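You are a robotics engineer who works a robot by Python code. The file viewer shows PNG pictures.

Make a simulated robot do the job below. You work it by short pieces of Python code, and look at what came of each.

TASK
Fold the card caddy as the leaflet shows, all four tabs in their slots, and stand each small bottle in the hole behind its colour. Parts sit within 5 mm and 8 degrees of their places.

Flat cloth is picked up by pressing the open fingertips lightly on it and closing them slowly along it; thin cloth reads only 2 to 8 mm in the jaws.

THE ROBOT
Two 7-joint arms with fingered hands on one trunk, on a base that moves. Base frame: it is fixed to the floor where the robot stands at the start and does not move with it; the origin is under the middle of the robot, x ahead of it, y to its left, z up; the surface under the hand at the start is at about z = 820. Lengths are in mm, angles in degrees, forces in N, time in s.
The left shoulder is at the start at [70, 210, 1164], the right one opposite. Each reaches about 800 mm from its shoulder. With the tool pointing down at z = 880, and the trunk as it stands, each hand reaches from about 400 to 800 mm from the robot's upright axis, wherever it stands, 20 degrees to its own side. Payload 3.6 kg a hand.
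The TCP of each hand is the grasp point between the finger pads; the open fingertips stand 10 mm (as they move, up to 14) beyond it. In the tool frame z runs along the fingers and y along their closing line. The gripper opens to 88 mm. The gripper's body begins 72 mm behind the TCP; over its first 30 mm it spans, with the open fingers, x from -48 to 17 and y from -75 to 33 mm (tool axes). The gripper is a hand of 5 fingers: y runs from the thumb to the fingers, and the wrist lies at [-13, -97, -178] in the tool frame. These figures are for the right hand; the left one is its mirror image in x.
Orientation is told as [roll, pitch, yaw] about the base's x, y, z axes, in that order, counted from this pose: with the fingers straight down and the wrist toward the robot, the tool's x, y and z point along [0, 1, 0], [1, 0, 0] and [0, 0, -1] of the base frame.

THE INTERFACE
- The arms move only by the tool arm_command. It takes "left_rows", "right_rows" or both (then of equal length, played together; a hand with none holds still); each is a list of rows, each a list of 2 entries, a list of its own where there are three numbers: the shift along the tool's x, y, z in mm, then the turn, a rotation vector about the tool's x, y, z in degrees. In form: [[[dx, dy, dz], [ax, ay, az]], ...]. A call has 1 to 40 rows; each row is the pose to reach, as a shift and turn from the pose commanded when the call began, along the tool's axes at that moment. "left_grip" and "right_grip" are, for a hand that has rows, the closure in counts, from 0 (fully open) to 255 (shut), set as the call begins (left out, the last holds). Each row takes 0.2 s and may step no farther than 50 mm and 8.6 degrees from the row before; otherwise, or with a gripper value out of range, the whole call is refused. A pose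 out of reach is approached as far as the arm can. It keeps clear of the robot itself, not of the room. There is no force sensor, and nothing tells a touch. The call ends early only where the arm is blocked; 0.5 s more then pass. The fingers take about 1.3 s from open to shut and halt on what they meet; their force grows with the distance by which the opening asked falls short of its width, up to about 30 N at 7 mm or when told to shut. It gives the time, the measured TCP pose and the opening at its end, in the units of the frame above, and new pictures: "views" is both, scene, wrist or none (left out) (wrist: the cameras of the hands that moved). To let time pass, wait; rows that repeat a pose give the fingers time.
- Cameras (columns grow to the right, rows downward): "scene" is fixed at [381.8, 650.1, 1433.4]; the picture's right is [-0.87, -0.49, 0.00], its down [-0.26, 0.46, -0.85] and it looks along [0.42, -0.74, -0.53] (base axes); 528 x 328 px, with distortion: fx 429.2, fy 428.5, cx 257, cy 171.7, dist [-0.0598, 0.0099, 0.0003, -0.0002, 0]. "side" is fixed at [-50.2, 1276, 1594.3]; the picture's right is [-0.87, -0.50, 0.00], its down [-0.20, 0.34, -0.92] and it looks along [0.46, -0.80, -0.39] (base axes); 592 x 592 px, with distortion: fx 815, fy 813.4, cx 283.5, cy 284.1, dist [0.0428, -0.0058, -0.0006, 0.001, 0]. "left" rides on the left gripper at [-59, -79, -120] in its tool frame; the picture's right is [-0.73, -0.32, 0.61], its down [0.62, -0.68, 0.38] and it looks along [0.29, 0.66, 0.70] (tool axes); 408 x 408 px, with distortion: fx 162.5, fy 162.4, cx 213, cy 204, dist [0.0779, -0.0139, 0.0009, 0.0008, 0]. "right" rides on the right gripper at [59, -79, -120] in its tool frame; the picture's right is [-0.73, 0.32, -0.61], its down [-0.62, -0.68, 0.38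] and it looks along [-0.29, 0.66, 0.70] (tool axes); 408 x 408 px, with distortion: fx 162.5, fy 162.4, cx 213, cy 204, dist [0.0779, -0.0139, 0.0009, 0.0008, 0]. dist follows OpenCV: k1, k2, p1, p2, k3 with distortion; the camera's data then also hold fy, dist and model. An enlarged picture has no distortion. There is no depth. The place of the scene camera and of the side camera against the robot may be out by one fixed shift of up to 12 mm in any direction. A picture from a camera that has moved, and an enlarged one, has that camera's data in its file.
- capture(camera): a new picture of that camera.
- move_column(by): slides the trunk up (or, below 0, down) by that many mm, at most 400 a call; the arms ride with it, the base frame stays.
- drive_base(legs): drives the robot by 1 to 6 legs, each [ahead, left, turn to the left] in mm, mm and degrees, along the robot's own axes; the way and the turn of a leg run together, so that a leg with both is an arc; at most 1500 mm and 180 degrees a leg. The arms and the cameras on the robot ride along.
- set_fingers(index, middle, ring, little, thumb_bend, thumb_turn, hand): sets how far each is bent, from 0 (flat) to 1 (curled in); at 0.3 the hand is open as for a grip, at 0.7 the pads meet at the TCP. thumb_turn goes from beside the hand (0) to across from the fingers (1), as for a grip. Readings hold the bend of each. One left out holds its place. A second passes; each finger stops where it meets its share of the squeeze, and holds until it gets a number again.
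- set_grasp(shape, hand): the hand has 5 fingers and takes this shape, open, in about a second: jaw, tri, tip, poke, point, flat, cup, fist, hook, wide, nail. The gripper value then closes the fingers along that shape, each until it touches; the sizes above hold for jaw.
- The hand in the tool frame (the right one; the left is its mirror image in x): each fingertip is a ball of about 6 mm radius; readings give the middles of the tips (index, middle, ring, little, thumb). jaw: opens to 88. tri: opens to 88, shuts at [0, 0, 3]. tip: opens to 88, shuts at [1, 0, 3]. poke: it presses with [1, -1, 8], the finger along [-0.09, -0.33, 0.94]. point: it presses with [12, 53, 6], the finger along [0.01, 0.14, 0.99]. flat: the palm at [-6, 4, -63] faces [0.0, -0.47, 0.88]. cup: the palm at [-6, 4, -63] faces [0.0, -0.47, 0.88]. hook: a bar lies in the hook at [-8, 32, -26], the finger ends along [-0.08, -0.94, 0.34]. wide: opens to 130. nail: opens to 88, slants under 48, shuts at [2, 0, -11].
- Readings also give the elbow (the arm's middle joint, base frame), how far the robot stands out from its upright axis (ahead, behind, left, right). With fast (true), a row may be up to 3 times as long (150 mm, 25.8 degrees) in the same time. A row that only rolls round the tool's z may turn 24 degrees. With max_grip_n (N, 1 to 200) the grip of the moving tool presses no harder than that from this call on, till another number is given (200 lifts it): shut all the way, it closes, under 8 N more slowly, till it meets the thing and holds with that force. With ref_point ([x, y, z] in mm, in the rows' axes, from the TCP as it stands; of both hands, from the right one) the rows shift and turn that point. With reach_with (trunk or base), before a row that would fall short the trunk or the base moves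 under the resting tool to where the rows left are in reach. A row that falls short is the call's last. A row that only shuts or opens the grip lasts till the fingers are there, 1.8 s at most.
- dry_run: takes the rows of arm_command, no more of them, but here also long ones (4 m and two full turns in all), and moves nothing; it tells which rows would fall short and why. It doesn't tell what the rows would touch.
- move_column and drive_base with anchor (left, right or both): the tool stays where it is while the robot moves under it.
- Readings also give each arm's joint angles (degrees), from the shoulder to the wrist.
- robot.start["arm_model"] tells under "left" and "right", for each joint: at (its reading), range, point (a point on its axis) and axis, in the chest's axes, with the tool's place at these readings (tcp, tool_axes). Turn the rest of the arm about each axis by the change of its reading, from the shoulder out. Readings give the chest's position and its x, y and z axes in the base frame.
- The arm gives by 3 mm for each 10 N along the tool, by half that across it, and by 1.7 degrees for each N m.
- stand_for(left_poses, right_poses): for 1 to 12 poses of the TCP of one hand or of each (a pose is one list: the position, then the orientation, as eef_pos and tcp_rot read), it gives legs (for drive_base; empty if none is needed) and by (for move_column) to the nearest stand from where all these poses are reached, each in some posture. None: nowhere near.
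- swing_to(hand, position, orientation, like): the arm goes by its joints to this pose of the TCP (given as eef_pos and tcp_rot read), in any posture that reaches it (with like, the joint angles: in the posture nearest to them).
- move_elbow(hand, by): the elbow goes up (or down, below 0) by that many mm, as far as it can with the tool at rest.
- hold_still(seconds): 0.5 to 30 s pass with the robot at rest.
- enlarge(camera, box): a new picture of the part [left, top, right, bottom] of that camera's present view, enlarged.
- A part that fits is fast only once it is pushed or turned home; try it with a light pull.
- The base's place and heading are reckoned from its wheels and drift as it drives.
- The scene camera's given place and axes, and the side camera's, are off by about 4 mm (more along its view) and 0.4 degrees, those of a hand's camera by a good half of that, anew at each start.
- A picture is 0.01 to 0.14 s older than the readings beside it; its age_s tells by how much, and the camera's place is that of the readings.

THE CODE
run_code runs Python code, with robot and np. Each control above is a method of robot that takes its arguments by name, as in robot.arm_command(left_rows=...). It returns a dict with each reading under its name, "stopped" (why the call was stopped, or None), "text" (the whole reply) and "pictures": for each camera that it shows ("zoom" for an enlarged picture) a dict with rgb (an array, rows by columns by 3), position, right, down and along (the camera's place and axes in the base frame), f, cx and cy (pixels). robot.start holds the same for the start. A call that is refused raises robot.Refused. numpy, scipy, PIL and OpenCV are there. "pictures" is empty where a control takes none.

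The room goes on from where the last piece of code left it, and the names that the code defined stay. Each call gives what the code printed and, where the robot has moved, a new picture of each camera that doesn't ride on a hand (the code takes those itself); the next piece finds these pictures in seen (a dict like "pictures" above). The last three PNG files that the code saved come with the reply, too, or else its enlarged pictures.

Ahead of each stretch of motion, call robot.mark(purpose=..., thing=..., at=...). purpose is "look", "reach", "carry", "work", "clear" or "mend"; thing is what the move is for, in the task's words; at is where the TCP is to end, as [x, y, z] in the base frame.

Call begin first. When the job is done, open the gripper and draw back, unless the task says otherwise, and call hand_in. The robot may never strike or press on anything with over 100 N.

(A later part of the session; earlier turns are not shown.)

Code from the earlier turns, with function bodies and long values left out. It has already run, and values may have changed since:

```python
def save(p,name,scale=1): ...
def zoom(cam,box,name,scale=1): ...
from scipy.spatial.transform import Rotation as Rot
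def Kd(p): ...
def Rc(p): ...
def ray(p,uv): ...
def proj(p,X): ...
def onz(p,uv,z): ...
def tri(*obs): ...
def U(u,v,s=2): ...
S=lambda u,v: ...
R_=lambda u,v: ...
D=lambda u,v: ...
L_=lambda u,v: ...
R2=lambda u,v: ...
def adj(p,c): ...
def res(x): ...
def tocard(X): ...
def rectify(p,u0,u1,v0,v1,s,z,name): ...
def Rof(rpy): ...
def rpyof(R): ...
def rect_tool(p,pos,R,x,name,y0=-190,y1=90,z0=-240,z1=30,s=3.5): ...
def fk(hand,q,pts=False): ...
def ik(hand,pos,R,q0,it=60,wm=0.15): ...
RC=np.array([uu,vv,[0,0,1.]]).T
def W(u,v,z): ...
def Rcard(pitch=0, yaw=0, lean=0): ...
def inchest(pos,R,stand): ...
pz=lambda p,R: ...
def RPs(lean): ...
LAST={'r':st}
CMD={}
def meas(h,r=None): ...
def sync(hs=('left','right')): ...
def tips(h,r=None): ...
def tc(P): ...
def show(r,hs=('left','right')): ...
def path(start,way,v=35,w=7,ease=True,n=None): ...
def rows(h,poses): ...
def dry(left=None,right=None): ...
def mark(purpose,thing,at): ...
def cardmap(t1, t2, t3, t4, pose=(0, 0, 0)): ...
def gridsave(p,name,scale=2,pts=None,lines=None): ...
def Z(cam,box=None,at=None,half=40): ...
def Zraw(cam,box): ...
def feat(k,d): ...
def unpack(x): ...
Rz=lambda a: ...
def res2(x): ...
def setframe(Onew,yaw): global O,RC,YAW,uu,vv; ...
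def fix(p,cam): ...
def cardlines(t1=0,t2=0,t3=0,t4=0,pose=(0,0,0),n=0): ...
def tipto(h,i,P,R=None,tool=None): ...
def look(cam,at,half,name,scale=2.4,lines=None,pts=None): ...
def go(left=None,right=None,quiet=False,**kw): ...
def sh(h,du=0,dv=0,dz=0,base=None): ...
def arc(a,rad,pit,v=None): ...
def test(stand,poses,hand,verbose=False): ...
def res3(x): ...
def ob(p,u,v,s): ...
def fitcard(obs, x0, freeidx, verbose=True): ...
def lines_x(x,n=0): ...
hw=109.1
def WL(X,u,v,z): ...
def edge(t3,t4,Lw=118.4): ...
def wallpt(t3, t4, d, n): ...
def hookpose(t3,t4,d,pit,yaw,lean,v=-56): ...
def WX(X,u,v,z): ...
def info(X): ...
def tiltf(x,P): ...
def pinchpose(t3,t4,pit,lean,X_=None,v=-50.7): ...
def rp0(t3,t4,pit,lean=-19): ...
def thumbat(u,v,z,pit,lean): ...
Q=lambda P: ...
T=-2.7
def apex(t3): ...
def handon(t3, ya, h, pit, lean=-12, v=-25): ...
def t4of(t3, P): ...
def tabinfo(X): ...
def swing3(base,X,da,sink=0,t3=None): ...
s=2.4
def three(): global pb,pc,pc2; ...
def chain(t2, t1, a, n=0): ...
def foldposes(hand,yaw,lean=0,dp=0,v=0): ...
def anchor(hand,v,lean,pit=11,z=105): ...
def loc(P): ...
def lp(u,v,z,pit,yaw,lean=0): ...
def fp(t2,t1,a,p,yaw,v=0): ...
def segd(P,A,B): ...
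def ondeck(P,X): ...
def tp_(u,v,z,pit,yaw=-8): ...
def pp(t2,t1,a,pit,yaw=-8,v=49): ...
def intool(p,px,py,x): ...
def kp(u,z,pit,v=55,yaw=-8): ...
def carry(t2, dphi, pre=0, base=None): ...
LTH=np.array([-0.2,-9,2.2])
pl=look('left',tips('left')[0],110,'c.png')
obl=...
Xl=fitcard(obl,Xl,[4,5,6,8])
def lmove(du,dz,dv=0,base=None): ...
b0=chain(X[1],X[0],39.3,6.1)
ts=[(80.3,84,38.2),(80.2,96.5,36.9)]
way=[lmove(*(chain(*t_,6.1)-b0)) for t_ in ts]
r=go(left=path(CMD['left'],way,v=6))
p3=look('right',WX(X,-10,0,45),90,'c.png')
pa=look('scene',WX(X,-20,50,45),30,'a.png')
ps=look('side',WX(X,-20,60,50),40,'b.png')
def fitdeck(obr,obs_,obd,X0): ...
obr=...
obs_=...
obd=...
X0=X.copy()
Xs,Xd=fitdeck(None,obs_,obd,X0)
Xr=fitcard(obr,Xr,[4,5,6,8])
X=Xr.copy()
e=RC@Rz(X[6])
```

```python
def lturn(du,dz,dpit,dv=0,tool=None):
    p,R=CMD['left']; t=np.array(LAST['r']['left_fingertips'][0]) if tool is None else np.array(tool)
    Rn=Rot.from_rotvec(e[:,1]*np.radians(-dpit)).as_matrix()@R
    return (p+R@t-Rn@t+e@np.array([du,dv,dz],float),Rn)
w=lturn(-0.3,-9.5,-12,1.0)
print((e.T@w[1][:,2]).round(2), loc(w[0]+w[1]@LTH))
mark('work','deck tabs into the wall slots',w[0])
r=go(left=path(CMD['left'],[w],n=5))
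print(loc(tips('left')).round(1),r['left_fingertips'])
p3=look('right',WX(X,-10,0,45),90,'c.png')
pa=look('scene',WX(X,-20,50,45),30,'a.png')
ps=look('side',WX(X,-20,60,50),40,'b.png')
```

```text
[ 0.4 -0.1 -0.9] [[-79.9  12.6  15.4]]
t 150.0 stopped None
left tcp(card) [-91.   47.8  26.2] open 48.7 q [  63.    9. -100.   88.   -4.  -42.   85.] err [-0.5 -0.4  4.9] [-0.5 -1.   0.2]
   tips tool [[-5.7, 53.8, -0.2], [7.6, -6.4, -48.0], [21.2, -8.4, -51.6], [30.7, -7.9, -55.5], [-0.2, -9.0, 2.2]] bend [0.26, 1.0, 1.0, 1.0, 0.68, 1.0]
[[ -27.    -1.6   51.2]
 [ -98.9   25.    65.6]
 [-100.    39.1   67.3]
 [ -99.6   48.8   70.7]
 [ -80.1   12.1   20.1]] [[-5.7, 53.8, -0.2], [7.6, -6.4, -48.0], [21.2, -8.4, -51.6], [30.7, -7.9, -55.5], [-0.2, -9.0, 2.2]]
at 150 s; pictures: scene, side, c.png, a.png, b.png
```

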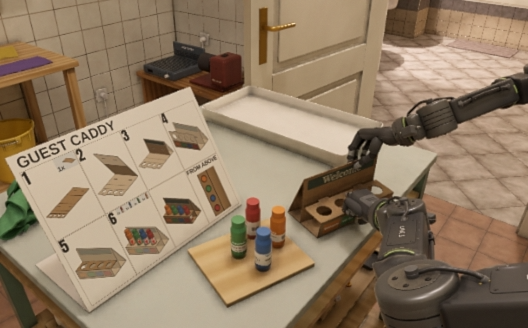

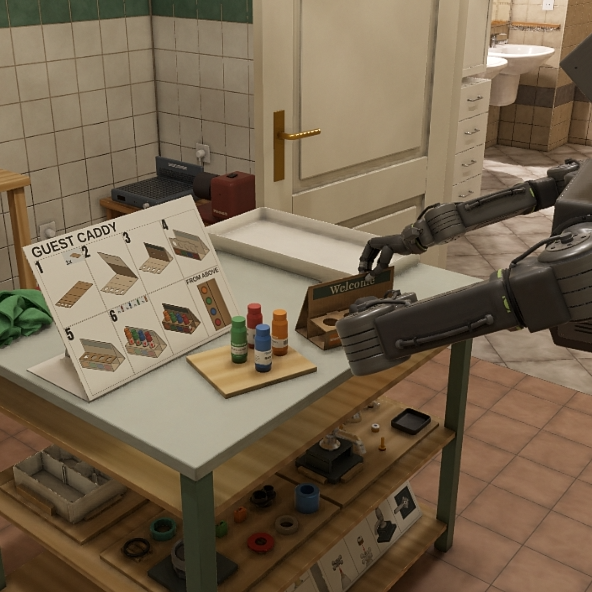

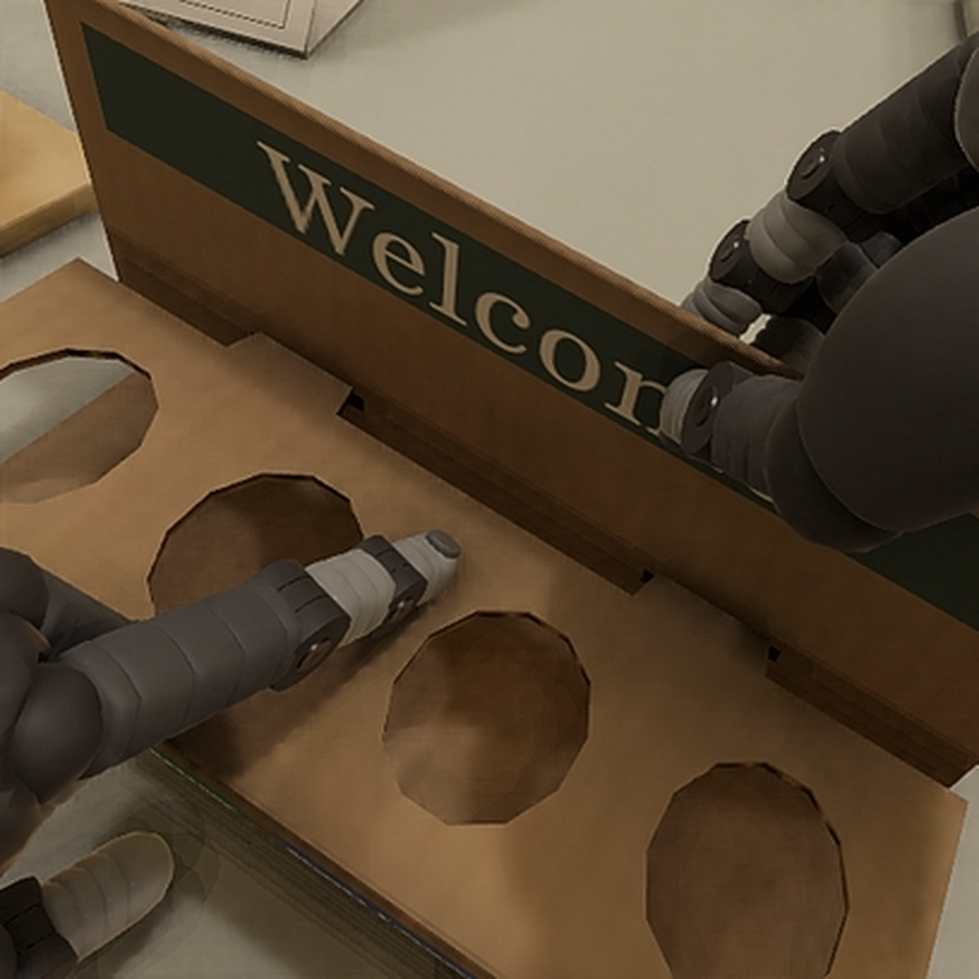

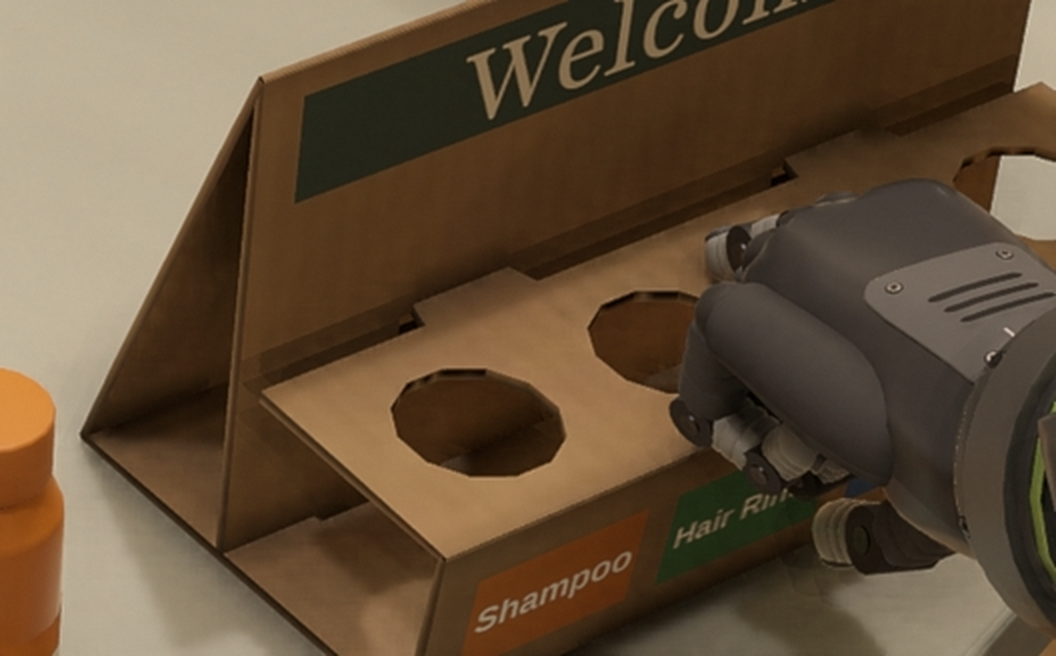

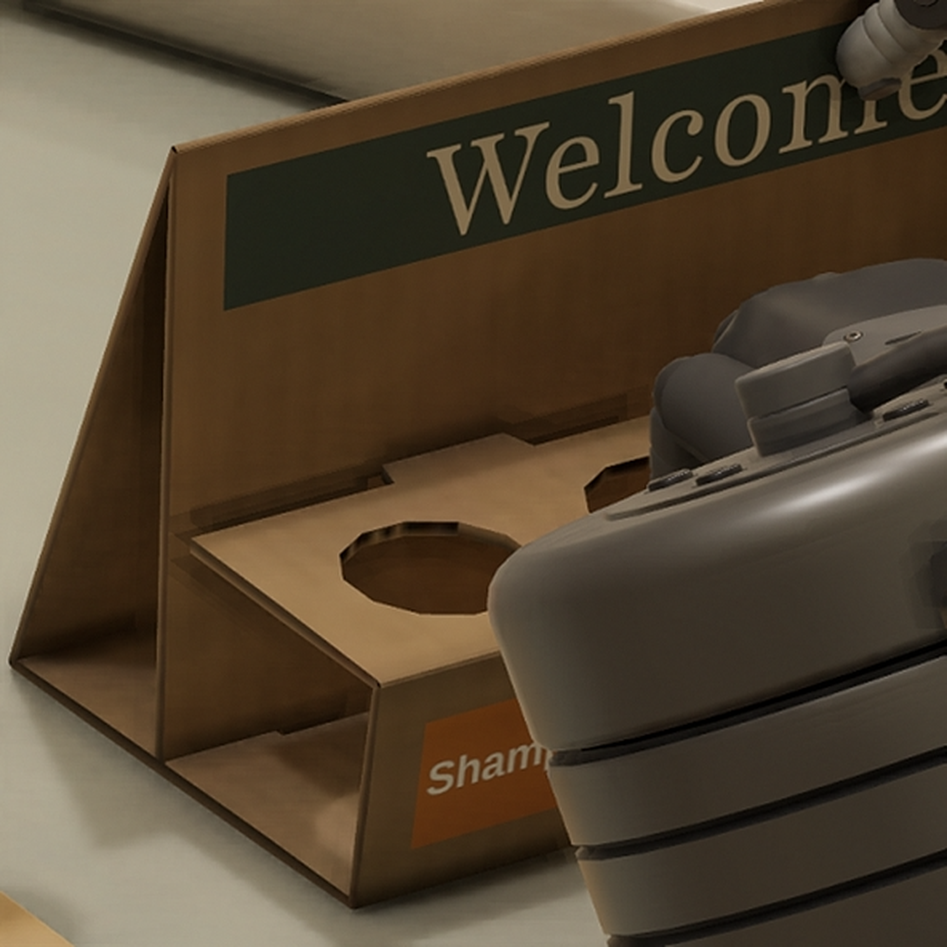

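```python
obs_=[(*ob(pa,80,437,2),(48.6,hw,T)),(*ob(pa,261,391,2),(-162.9,hw,T)),(*ob(pa,262,78,2),(179.7,hw,T)),(*ob(pa,222,554,2),(297.9,hw,T)),(*ob(pa,446,561,2),(-105,hw,T)),(*ob(pa,413,306,2),(-169.9,64,T)),(*ob(pa,508,267,2),(-169.9,39.6,T)),(*ob(pa,784,159,2),(-169.9,-39.6,T)),(*ob(pa,1043,82,2),(-162.9,-hw,T))]
obd=[(*ob(ps,354,909,1.6),(-59.1,hw,T)),(*ob(ps,190,538,1.6),(-162.9,hw,T)),(*ob(ps,177,148,1.6),(179.7,hw,T)),(*ob(ps,163,762,1.6),(297.9,hw,T)),(*ob(ps,381,688,1.6),(-105,hw,T)),(*ob(ps,383,465,1.6),(-169.9,64,T)),(*ob(ps,501,432,1.6),(-169.9,39.6,T)),(*ob(ps,9,668,1.6),(48.6,hw,T))]
Xs,Xd=fitdeck(None,obs_,obd,X)
pz=look('right',WX(X,-3,45,46),34,'a.png')
pz2=look('scene',WX(X,-3,62,46),28,'b.png')
```

```text
t1,t2,t3,t4,u,v,yaw,tilt,dz [ 97.5  78.9 112.2 158.4 -24.   20.1 -17.3   0.    1.1   0. ] res mm [0.2 0.4 0.5 0.2 0.5 0.5 0.6 0.9 0.3]
   tab [-2.9 47.7]
t1,t2,t3,t4,u,v,yaw,tilt,dz [ 97.1  79.3 112.2 158.4 -26.3  22.5 -17.1   0.    2.1   0. ] res mm [0.5 0.6 0.5 0.3 0.7 0.5 0.4 0.3]
   tab [-2.7 47.9]
at 150 s; pictures: a.png, b.png
```

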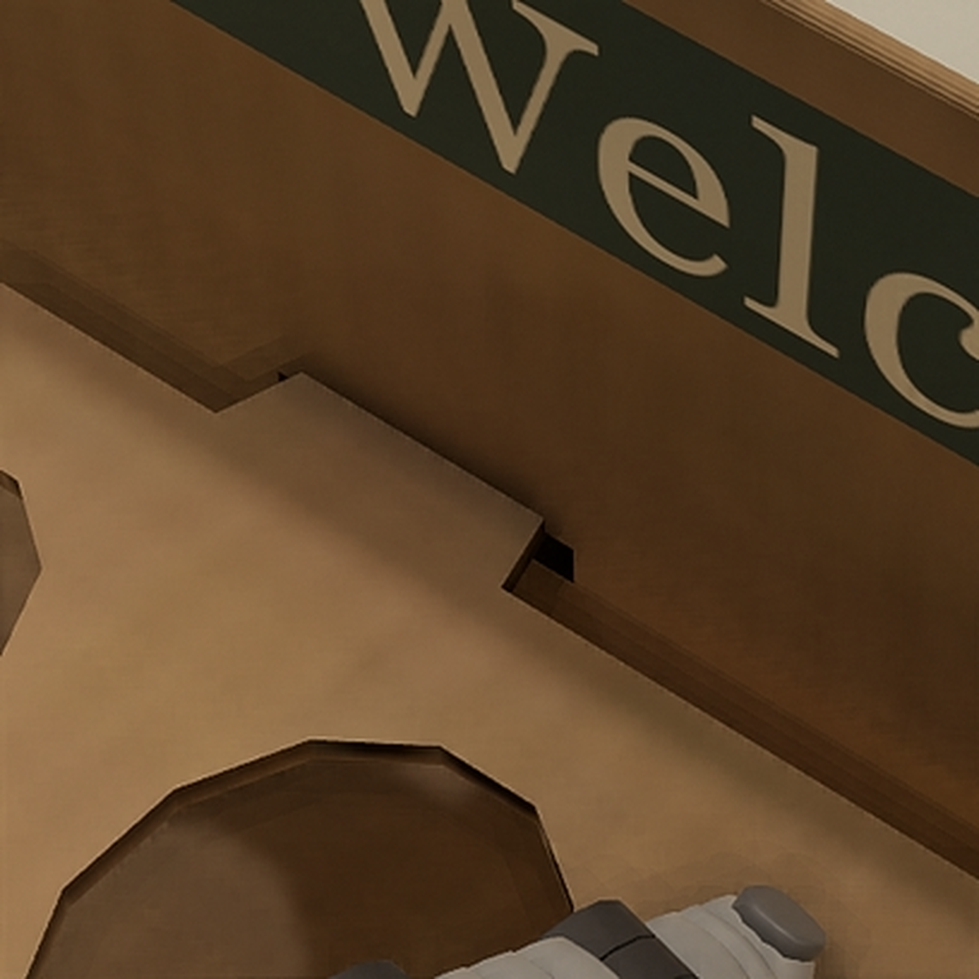

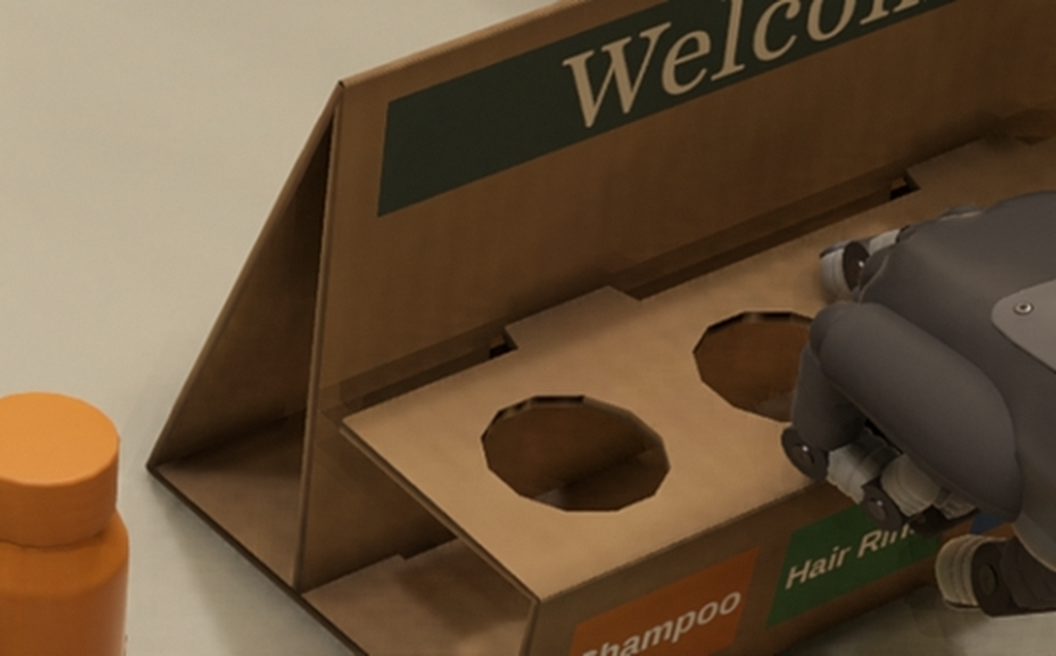

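```python
way=[lmove(0.6,-1.8),lmove(2.6,-2.4)]
mark('work','deck tabs into the wall slots',way[-1][0])
r=go(left=way)
print(loc(tips('left')).round(1),r['left_fingertips'])
pz=look('right',WX(X,-3,45,46),34,'a.png')
pz3=look('right',WX(X,-3,-52,46),34,'c.png')
pz2=look('scene',WX(X,-3,62,46),28,'b.png')
```

```text
t 150.8 stopped None
left tcp(card) [-88.8  47.   22.9] open 48.6 q [  63.    8. -100.   87.   -4.  -41.   85.] err [-0.7 -0.4  4. ] [-0.7 -1.1  0.2]
   tips tool [[-5.7, 53.8, -0.2], [7.6, -6.4, -48.0], [21.2, -8.4, -51.6], [30.7, -7.9, -55.5], [-0.2, -9.0, 2.2]] bend [0.26, 1.0, 1.0, 1.0, 0.68, 1.0]
[[-24.6  -1.6  48. ]
 [-96.6  25.   62.2]
 [-97.6  39.1  63.9]
 [-97.3  48.8  67.3]
 [-77.7  12.   16.8]] [[-5.7, 53.8, -0.2], [7.6, -6.4, -48.0], [21.2, -8.4, -51.6], [30.7, -7.9, -55.5], [-0.2, -9.0, 2.2]]
at 151 s; pictures: scene, side, a.png, c.png, b.png
```

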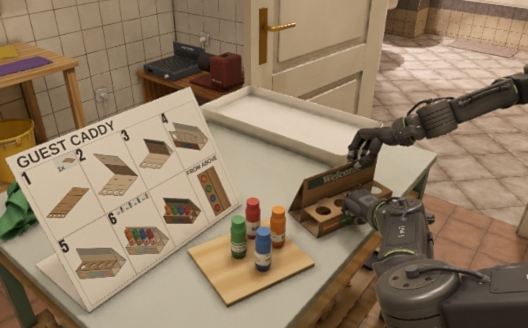

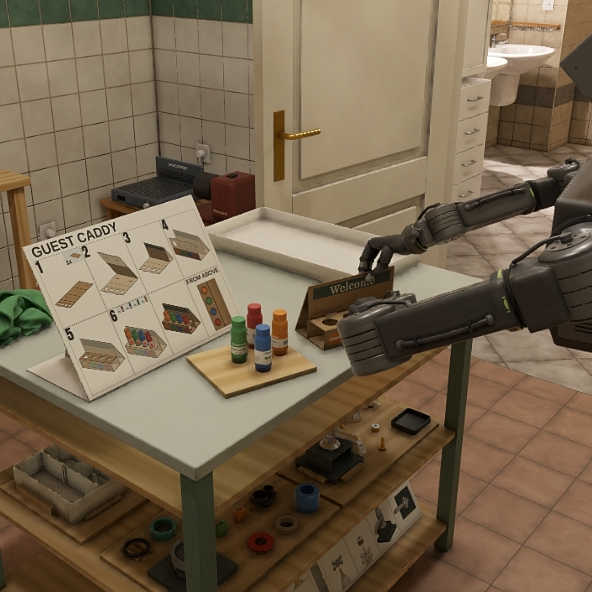

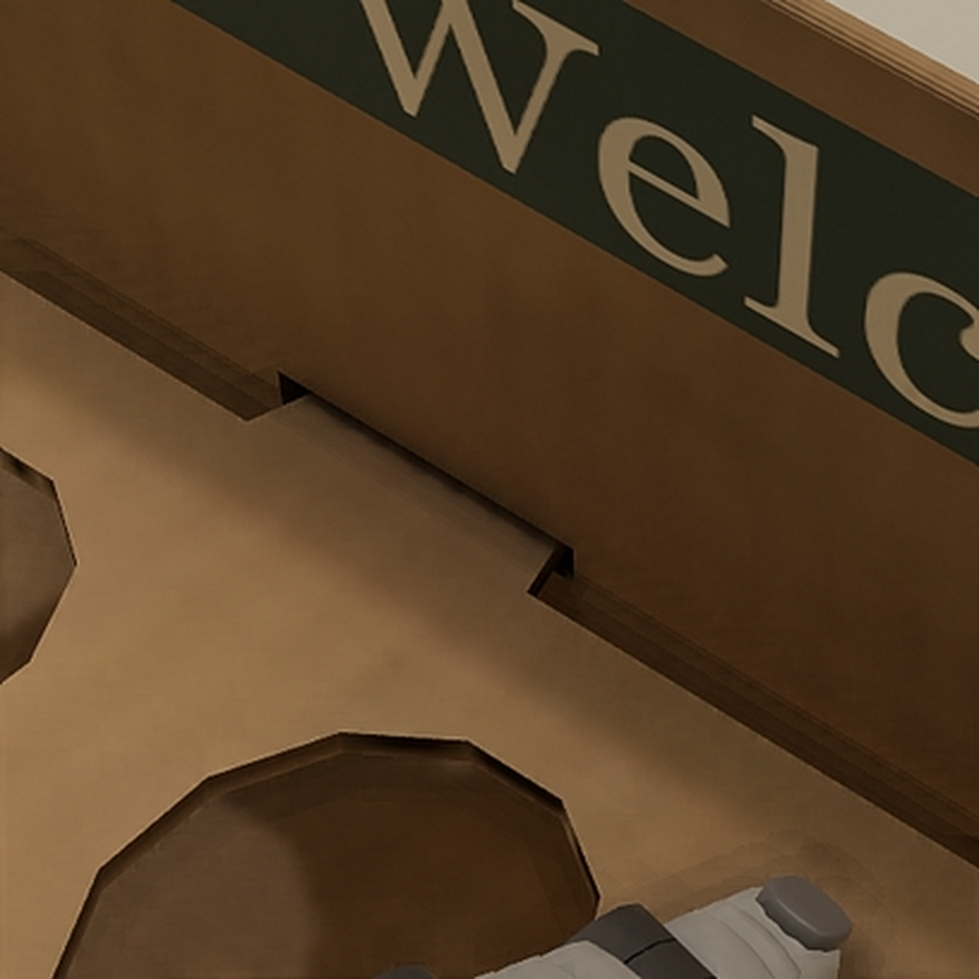

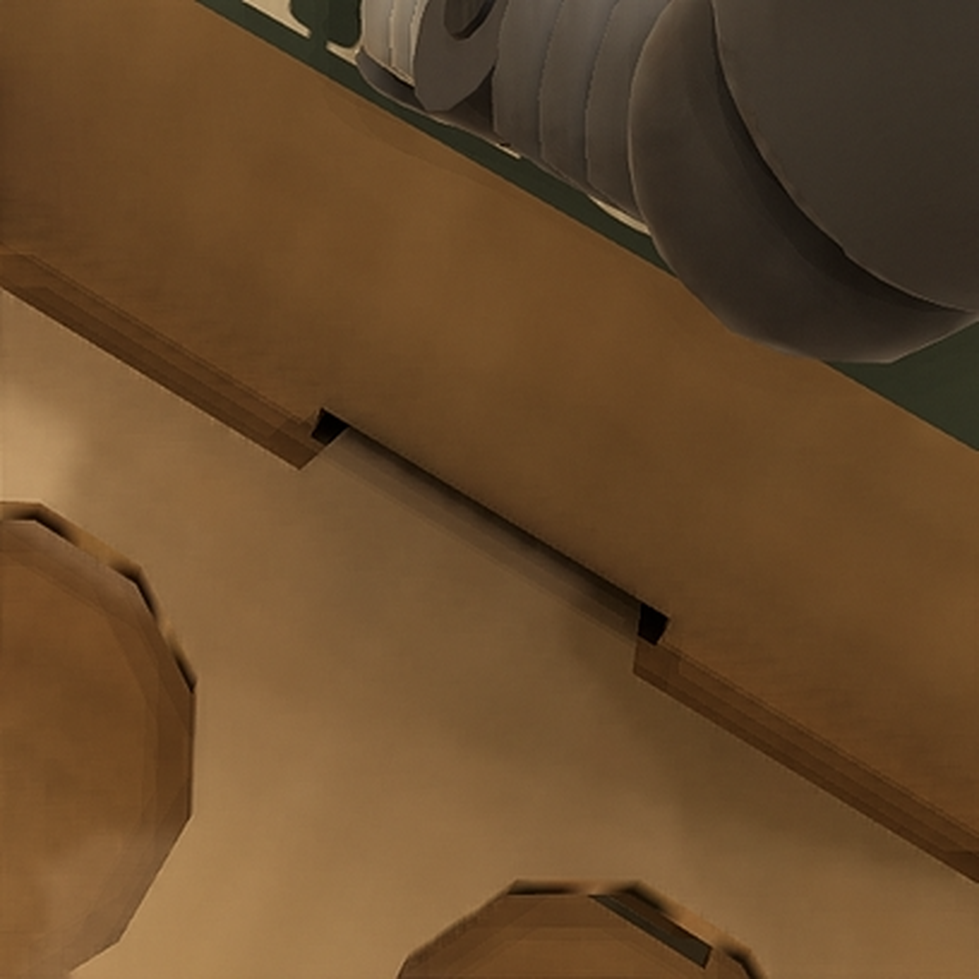

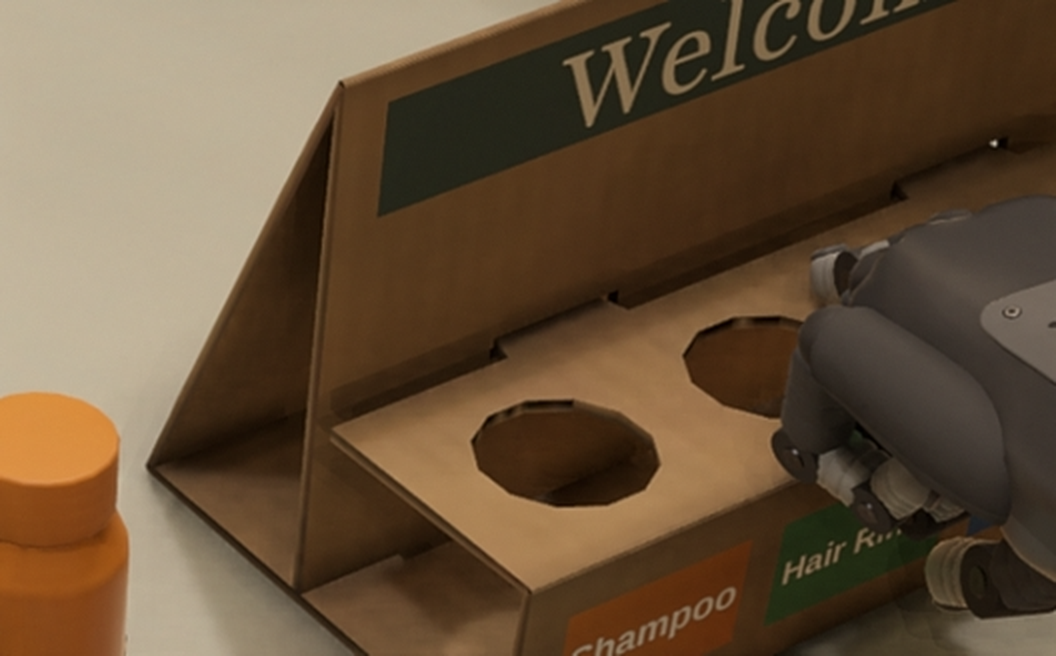

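```python
way=[lmove(2.5,-0.2),lmove(5,-0.5),lmove(7,-0.9)]
mark('work','press the deck tabs home',way[-1][0])
r=go(left=way)
print(loc(tips('left')).round(1),r['left_fingertips'])
pz=look('right',WX(X,-3,0,46),85,'a.png')
pz3=look('right',WX(X,-3,-52,46),34,'c.png')
pz2=look('scene',WX(X,-3,62,46),28,'b.png')
```

```text
t 151.9 stopped None
left tcp(card) [-81.6  44.9  23.2] open 48.1 q [  63.    8. -100.   85.   -4.  -40.   85.] err [-0.2 -0.4  5.2] [-0.5 -1.   0.2]
   tips tool [[-5.7, 53.6, 0.8], [7.6, -6.4, -48.0], [21.2, -8.4, -51.6], [30.7, -7.9, -55.5], [-0.2, -9.0, 2.2]] bend [0.26, 1.0, 1.0, 1.0, 0.68, 1.0]
[[-16.9  -1.7  47.2]
 [-89.   25.   62.6]
 [-90.1  39.1  64.3]
 [-89.7  48.8  67.7]
 [-70.3  12.1  17.1]] [[-5.7, 53.6, 0.8], [7.6, -6.4, -48.0], [21.2, -8.4, -51.6], [30.7, -7.9, -55.5], [-0.2, -9.0, 2.2]]
at 152 s; pictures: scene, side, a.png, c.png, b.png
```

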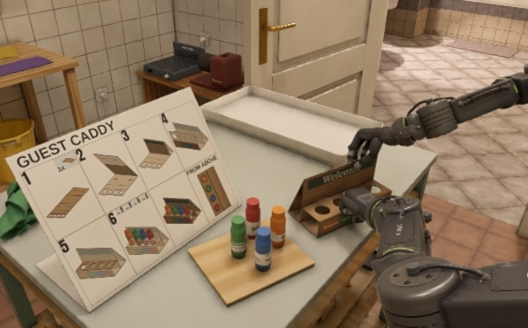

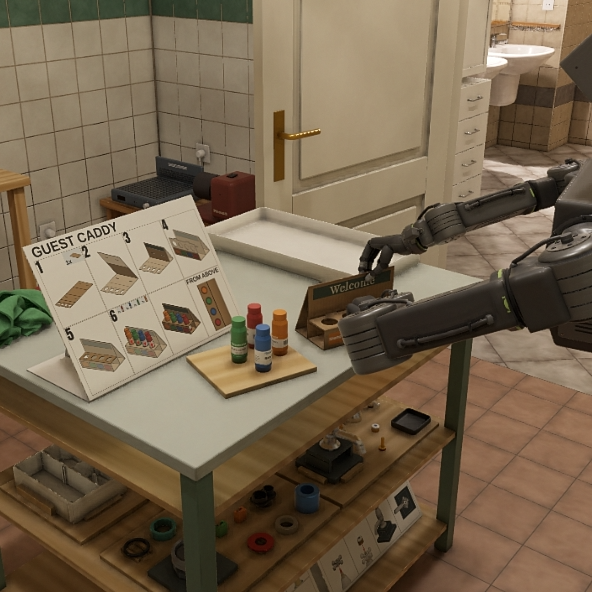

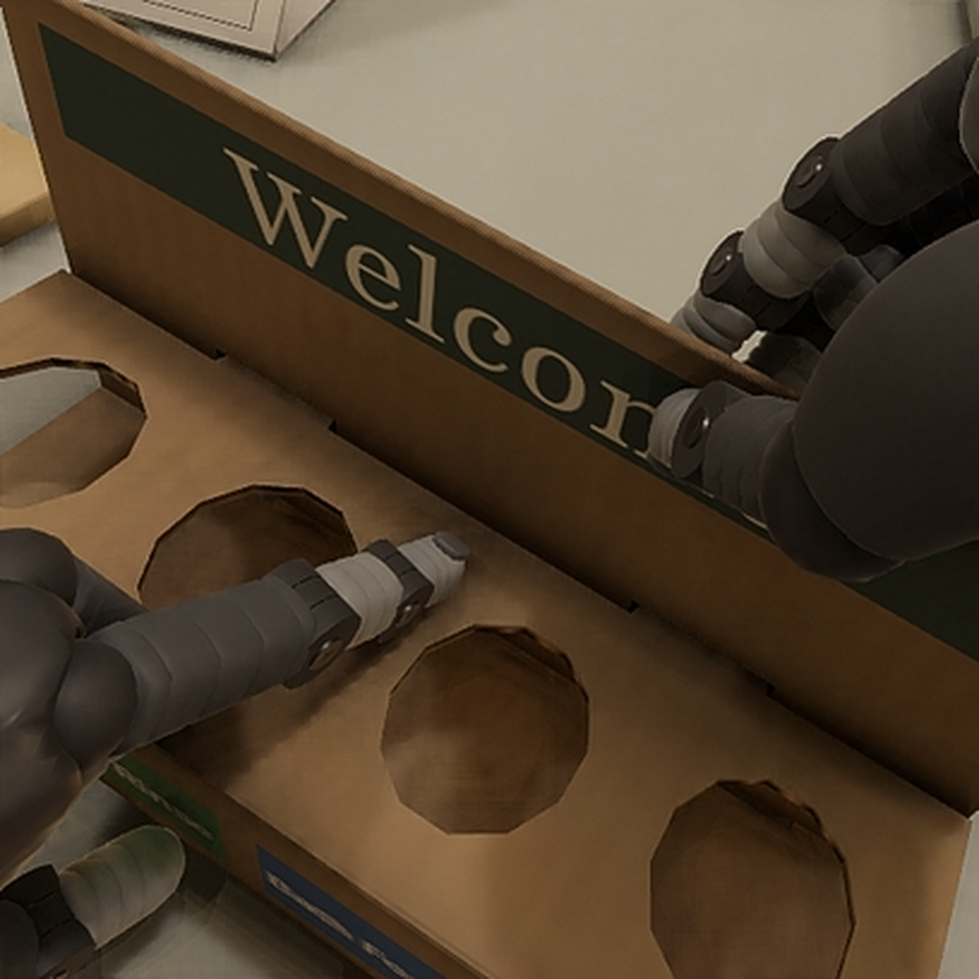

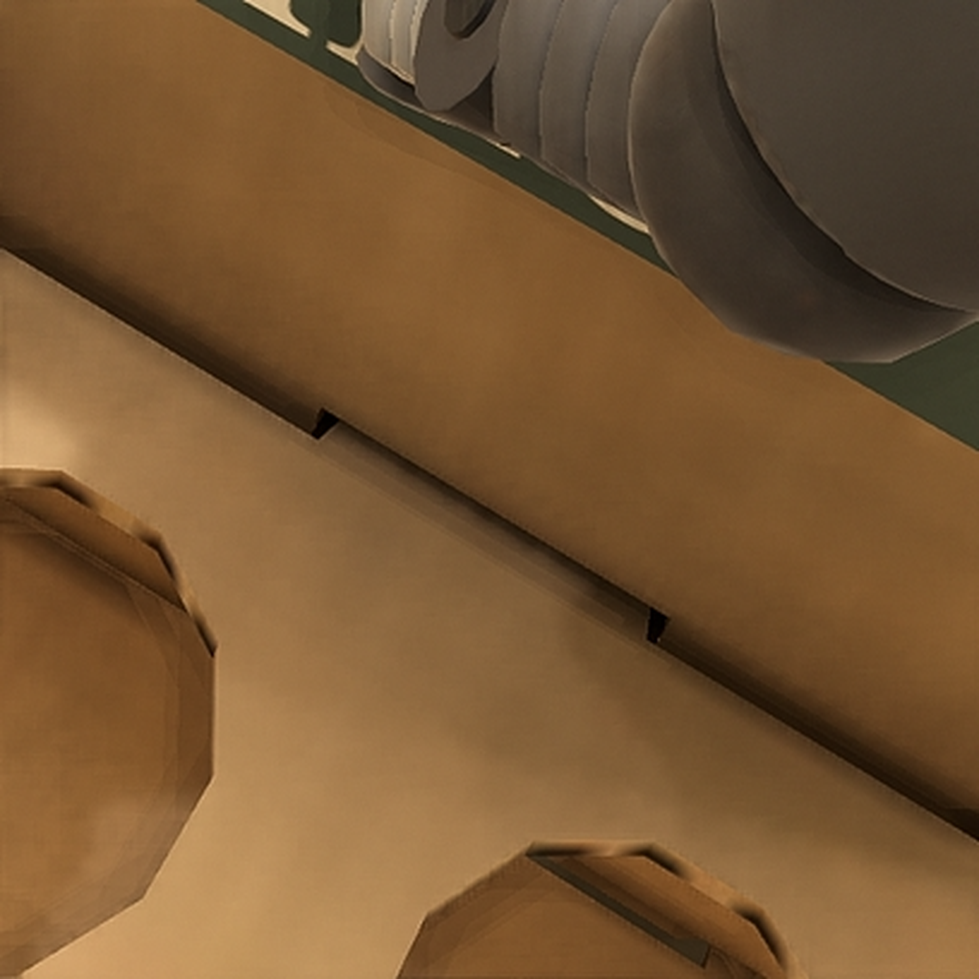

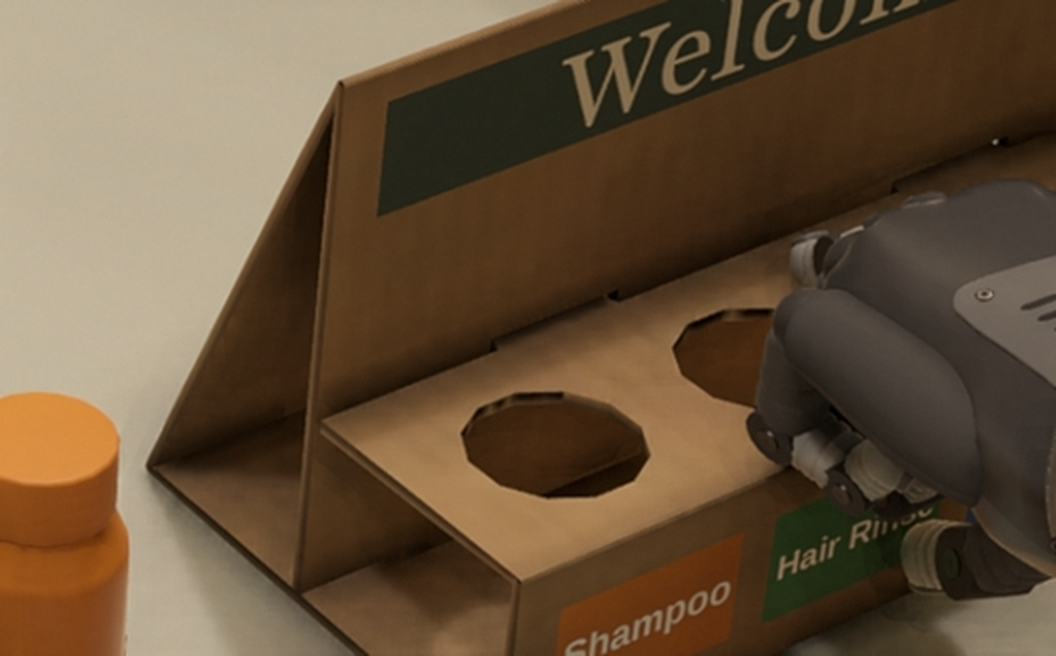

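```python
w=lturn(-0.5,0.6,-13)
print(loc(w[0]+w[1]@LTH))
dry(left=[w])
mark('work','press the deck tabs home',w[0])
r=go(left=path(CMD['left'],[w],n=4))
r=robot.set_fingers(thumb_bend=0.85,hand='left'); LAST['r']=r
print(loc(tips('left')).round(1),r['left_fingertips'],r['left_bend'])
pz=look('right',WX(X,-3,0,46),95,'a.png')
pz3=look('right',WX(X,-3,-52,46),34,'c.png')
pz2=look('scene',WX(X,-3,62,46),28,'b.png')
```

```text
[[-76.   12.6  25.5]]
every row is in reach
left fingertips at the last pose, as now bent (base frame): [[606.0, -151.0, 864.0], [561.0, -95.0, 897.0], [567.0, -83.0, 899.0], [572.0, -74.0, 902.0], [561.0, -110.0, 848.0]]
t 153.3 stopped None
left tcp(card) [-84.9  47.3  34.1] open 48.4 q [  74.    5. -105.   84.   24.  -40.   76.] err [0.8 0.6 4.3] [-0.7 -1.3 -0.1]
   tips tool [[-5.9, 54.5, 0.3], [7.6, -6.4, -48.0], [21.2, -8.4, -51.6], [30.7, -7.9, -55.5], [-0.2, -9.0, 2.2]] bend [0.26, 1.0, 1.0, 1.0, 0.68, 1.0]
[[-13.6  -1.6  47.7]
 [-84.7  25.5  74.9]
 [-85.2  39.6  76.9]
 [-84.   49.3  80. ]
 [-60.5   8.7  37.6]] [[-5.3, 58.9, -2.3], [7.6, -6.4, -48.0], [21.2, -8.4, -51.6], [30.7, -7.9, -55.5], [-2.1, 10.0, -4.5]] [0.21, 1.0, 1.0, 1.0, 0.89, 0.98]
at 155 s; pictures: scene, side, a.png, c.png, b.png
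```

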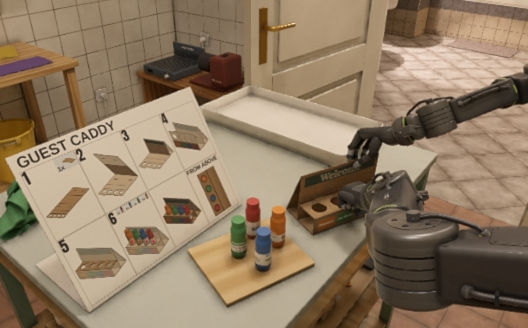

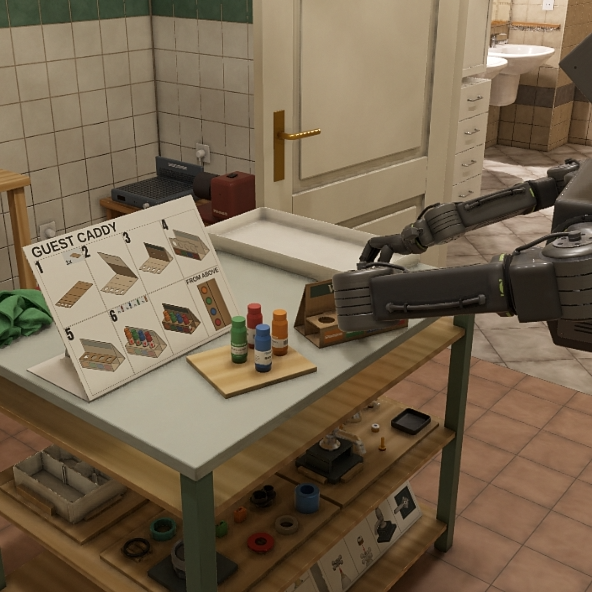

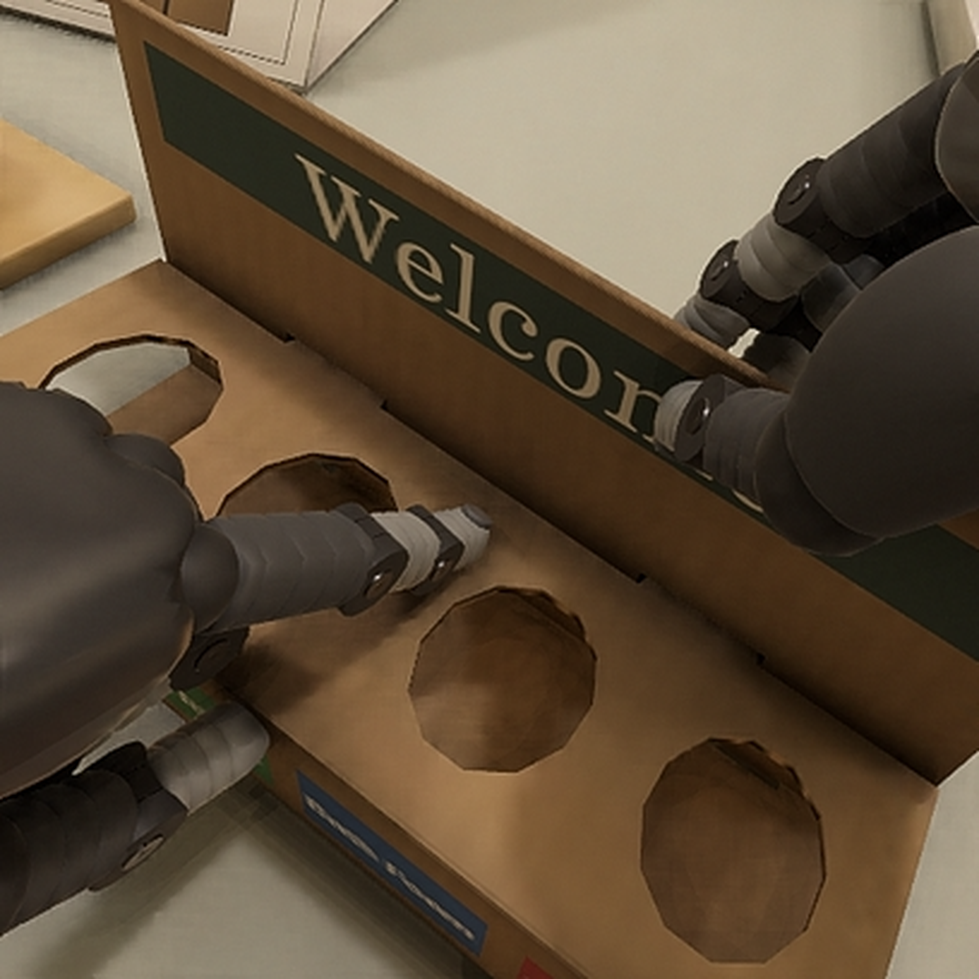

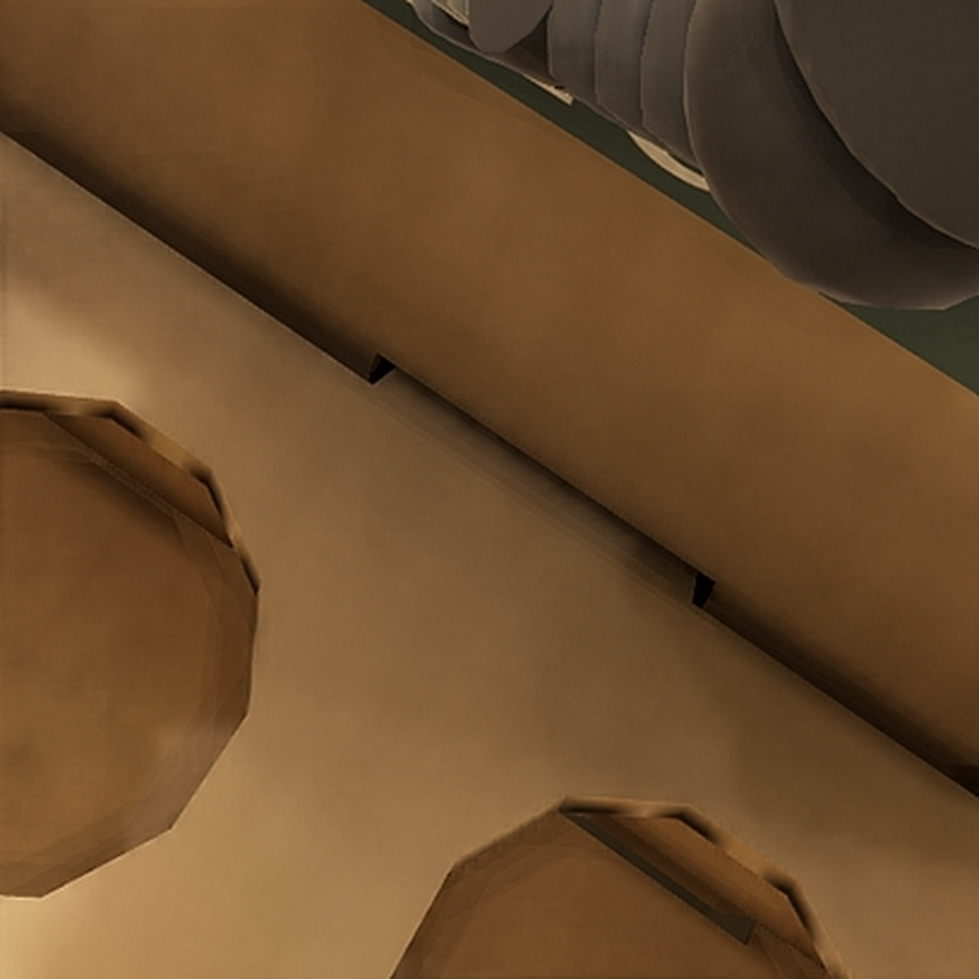

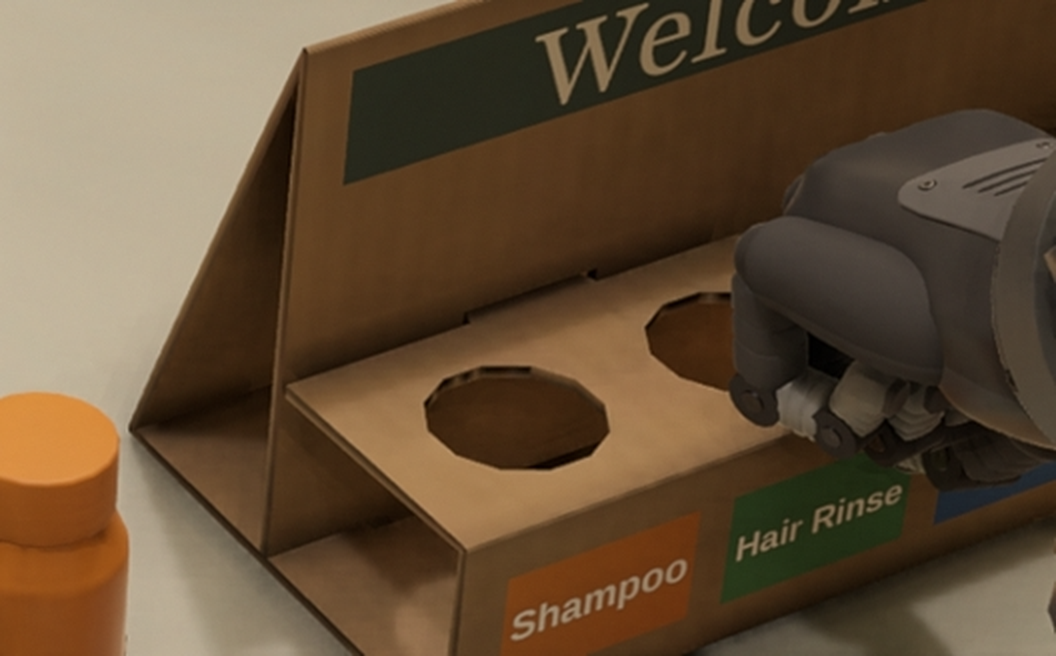

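```python
l0=CMD['left']
LT=np.array([-4.6,49.5,2.3])
way=[lmove(0,5),lmove(-9,11),lp(-45,25,100,10,-25),lp(-45,95,150,8,-40)]
pth=[way[0]]+path(way[0],way[1:],v=28,w=6)
dry(left=pth)
mark('clear','caddy deck',way[-1][0])
r=go(left=pth)
pz=look('right',WX(X,-25,0,46),125,'a.png')
pz3=look('right',WX(X,0,-52,46),34,'c.png')
pz2=look('scene',WX(X,-10,0,46),45,'b.png')
```

```text
every row is in reach
left fingertips at the last pose, as now bent (base frame): [[629.0, -61.0, 978.0], [616.0, 10.0, 1014.0], [627.0, 17.0, 1018.0], [636.0, 22.0, 1022.0], [615.0, -14.0, 974.0]]
t 157.4 stopped None
left tcp(card) [-59.9 162.9 144.5] open 14.7 q [  93.   20. -105.   81.  110.  -33.  -20.] err [ 2.  -0.4 -0.9] [-0.1 -0.1 -0.2]
   tips tool [[-6.1, 49.0, 2.4], [9.6, -5.1, -48.2], [21.2, -8.4, -51.6], [30.7, -7.9, -55.5], [-3.6, 26.4, -16.1]] bend [0.31, 1.0, 1.0, 1.0, 0.99, 1.0]
at 157 s; pictures: scene, side, a.png, c.png, b.png
```

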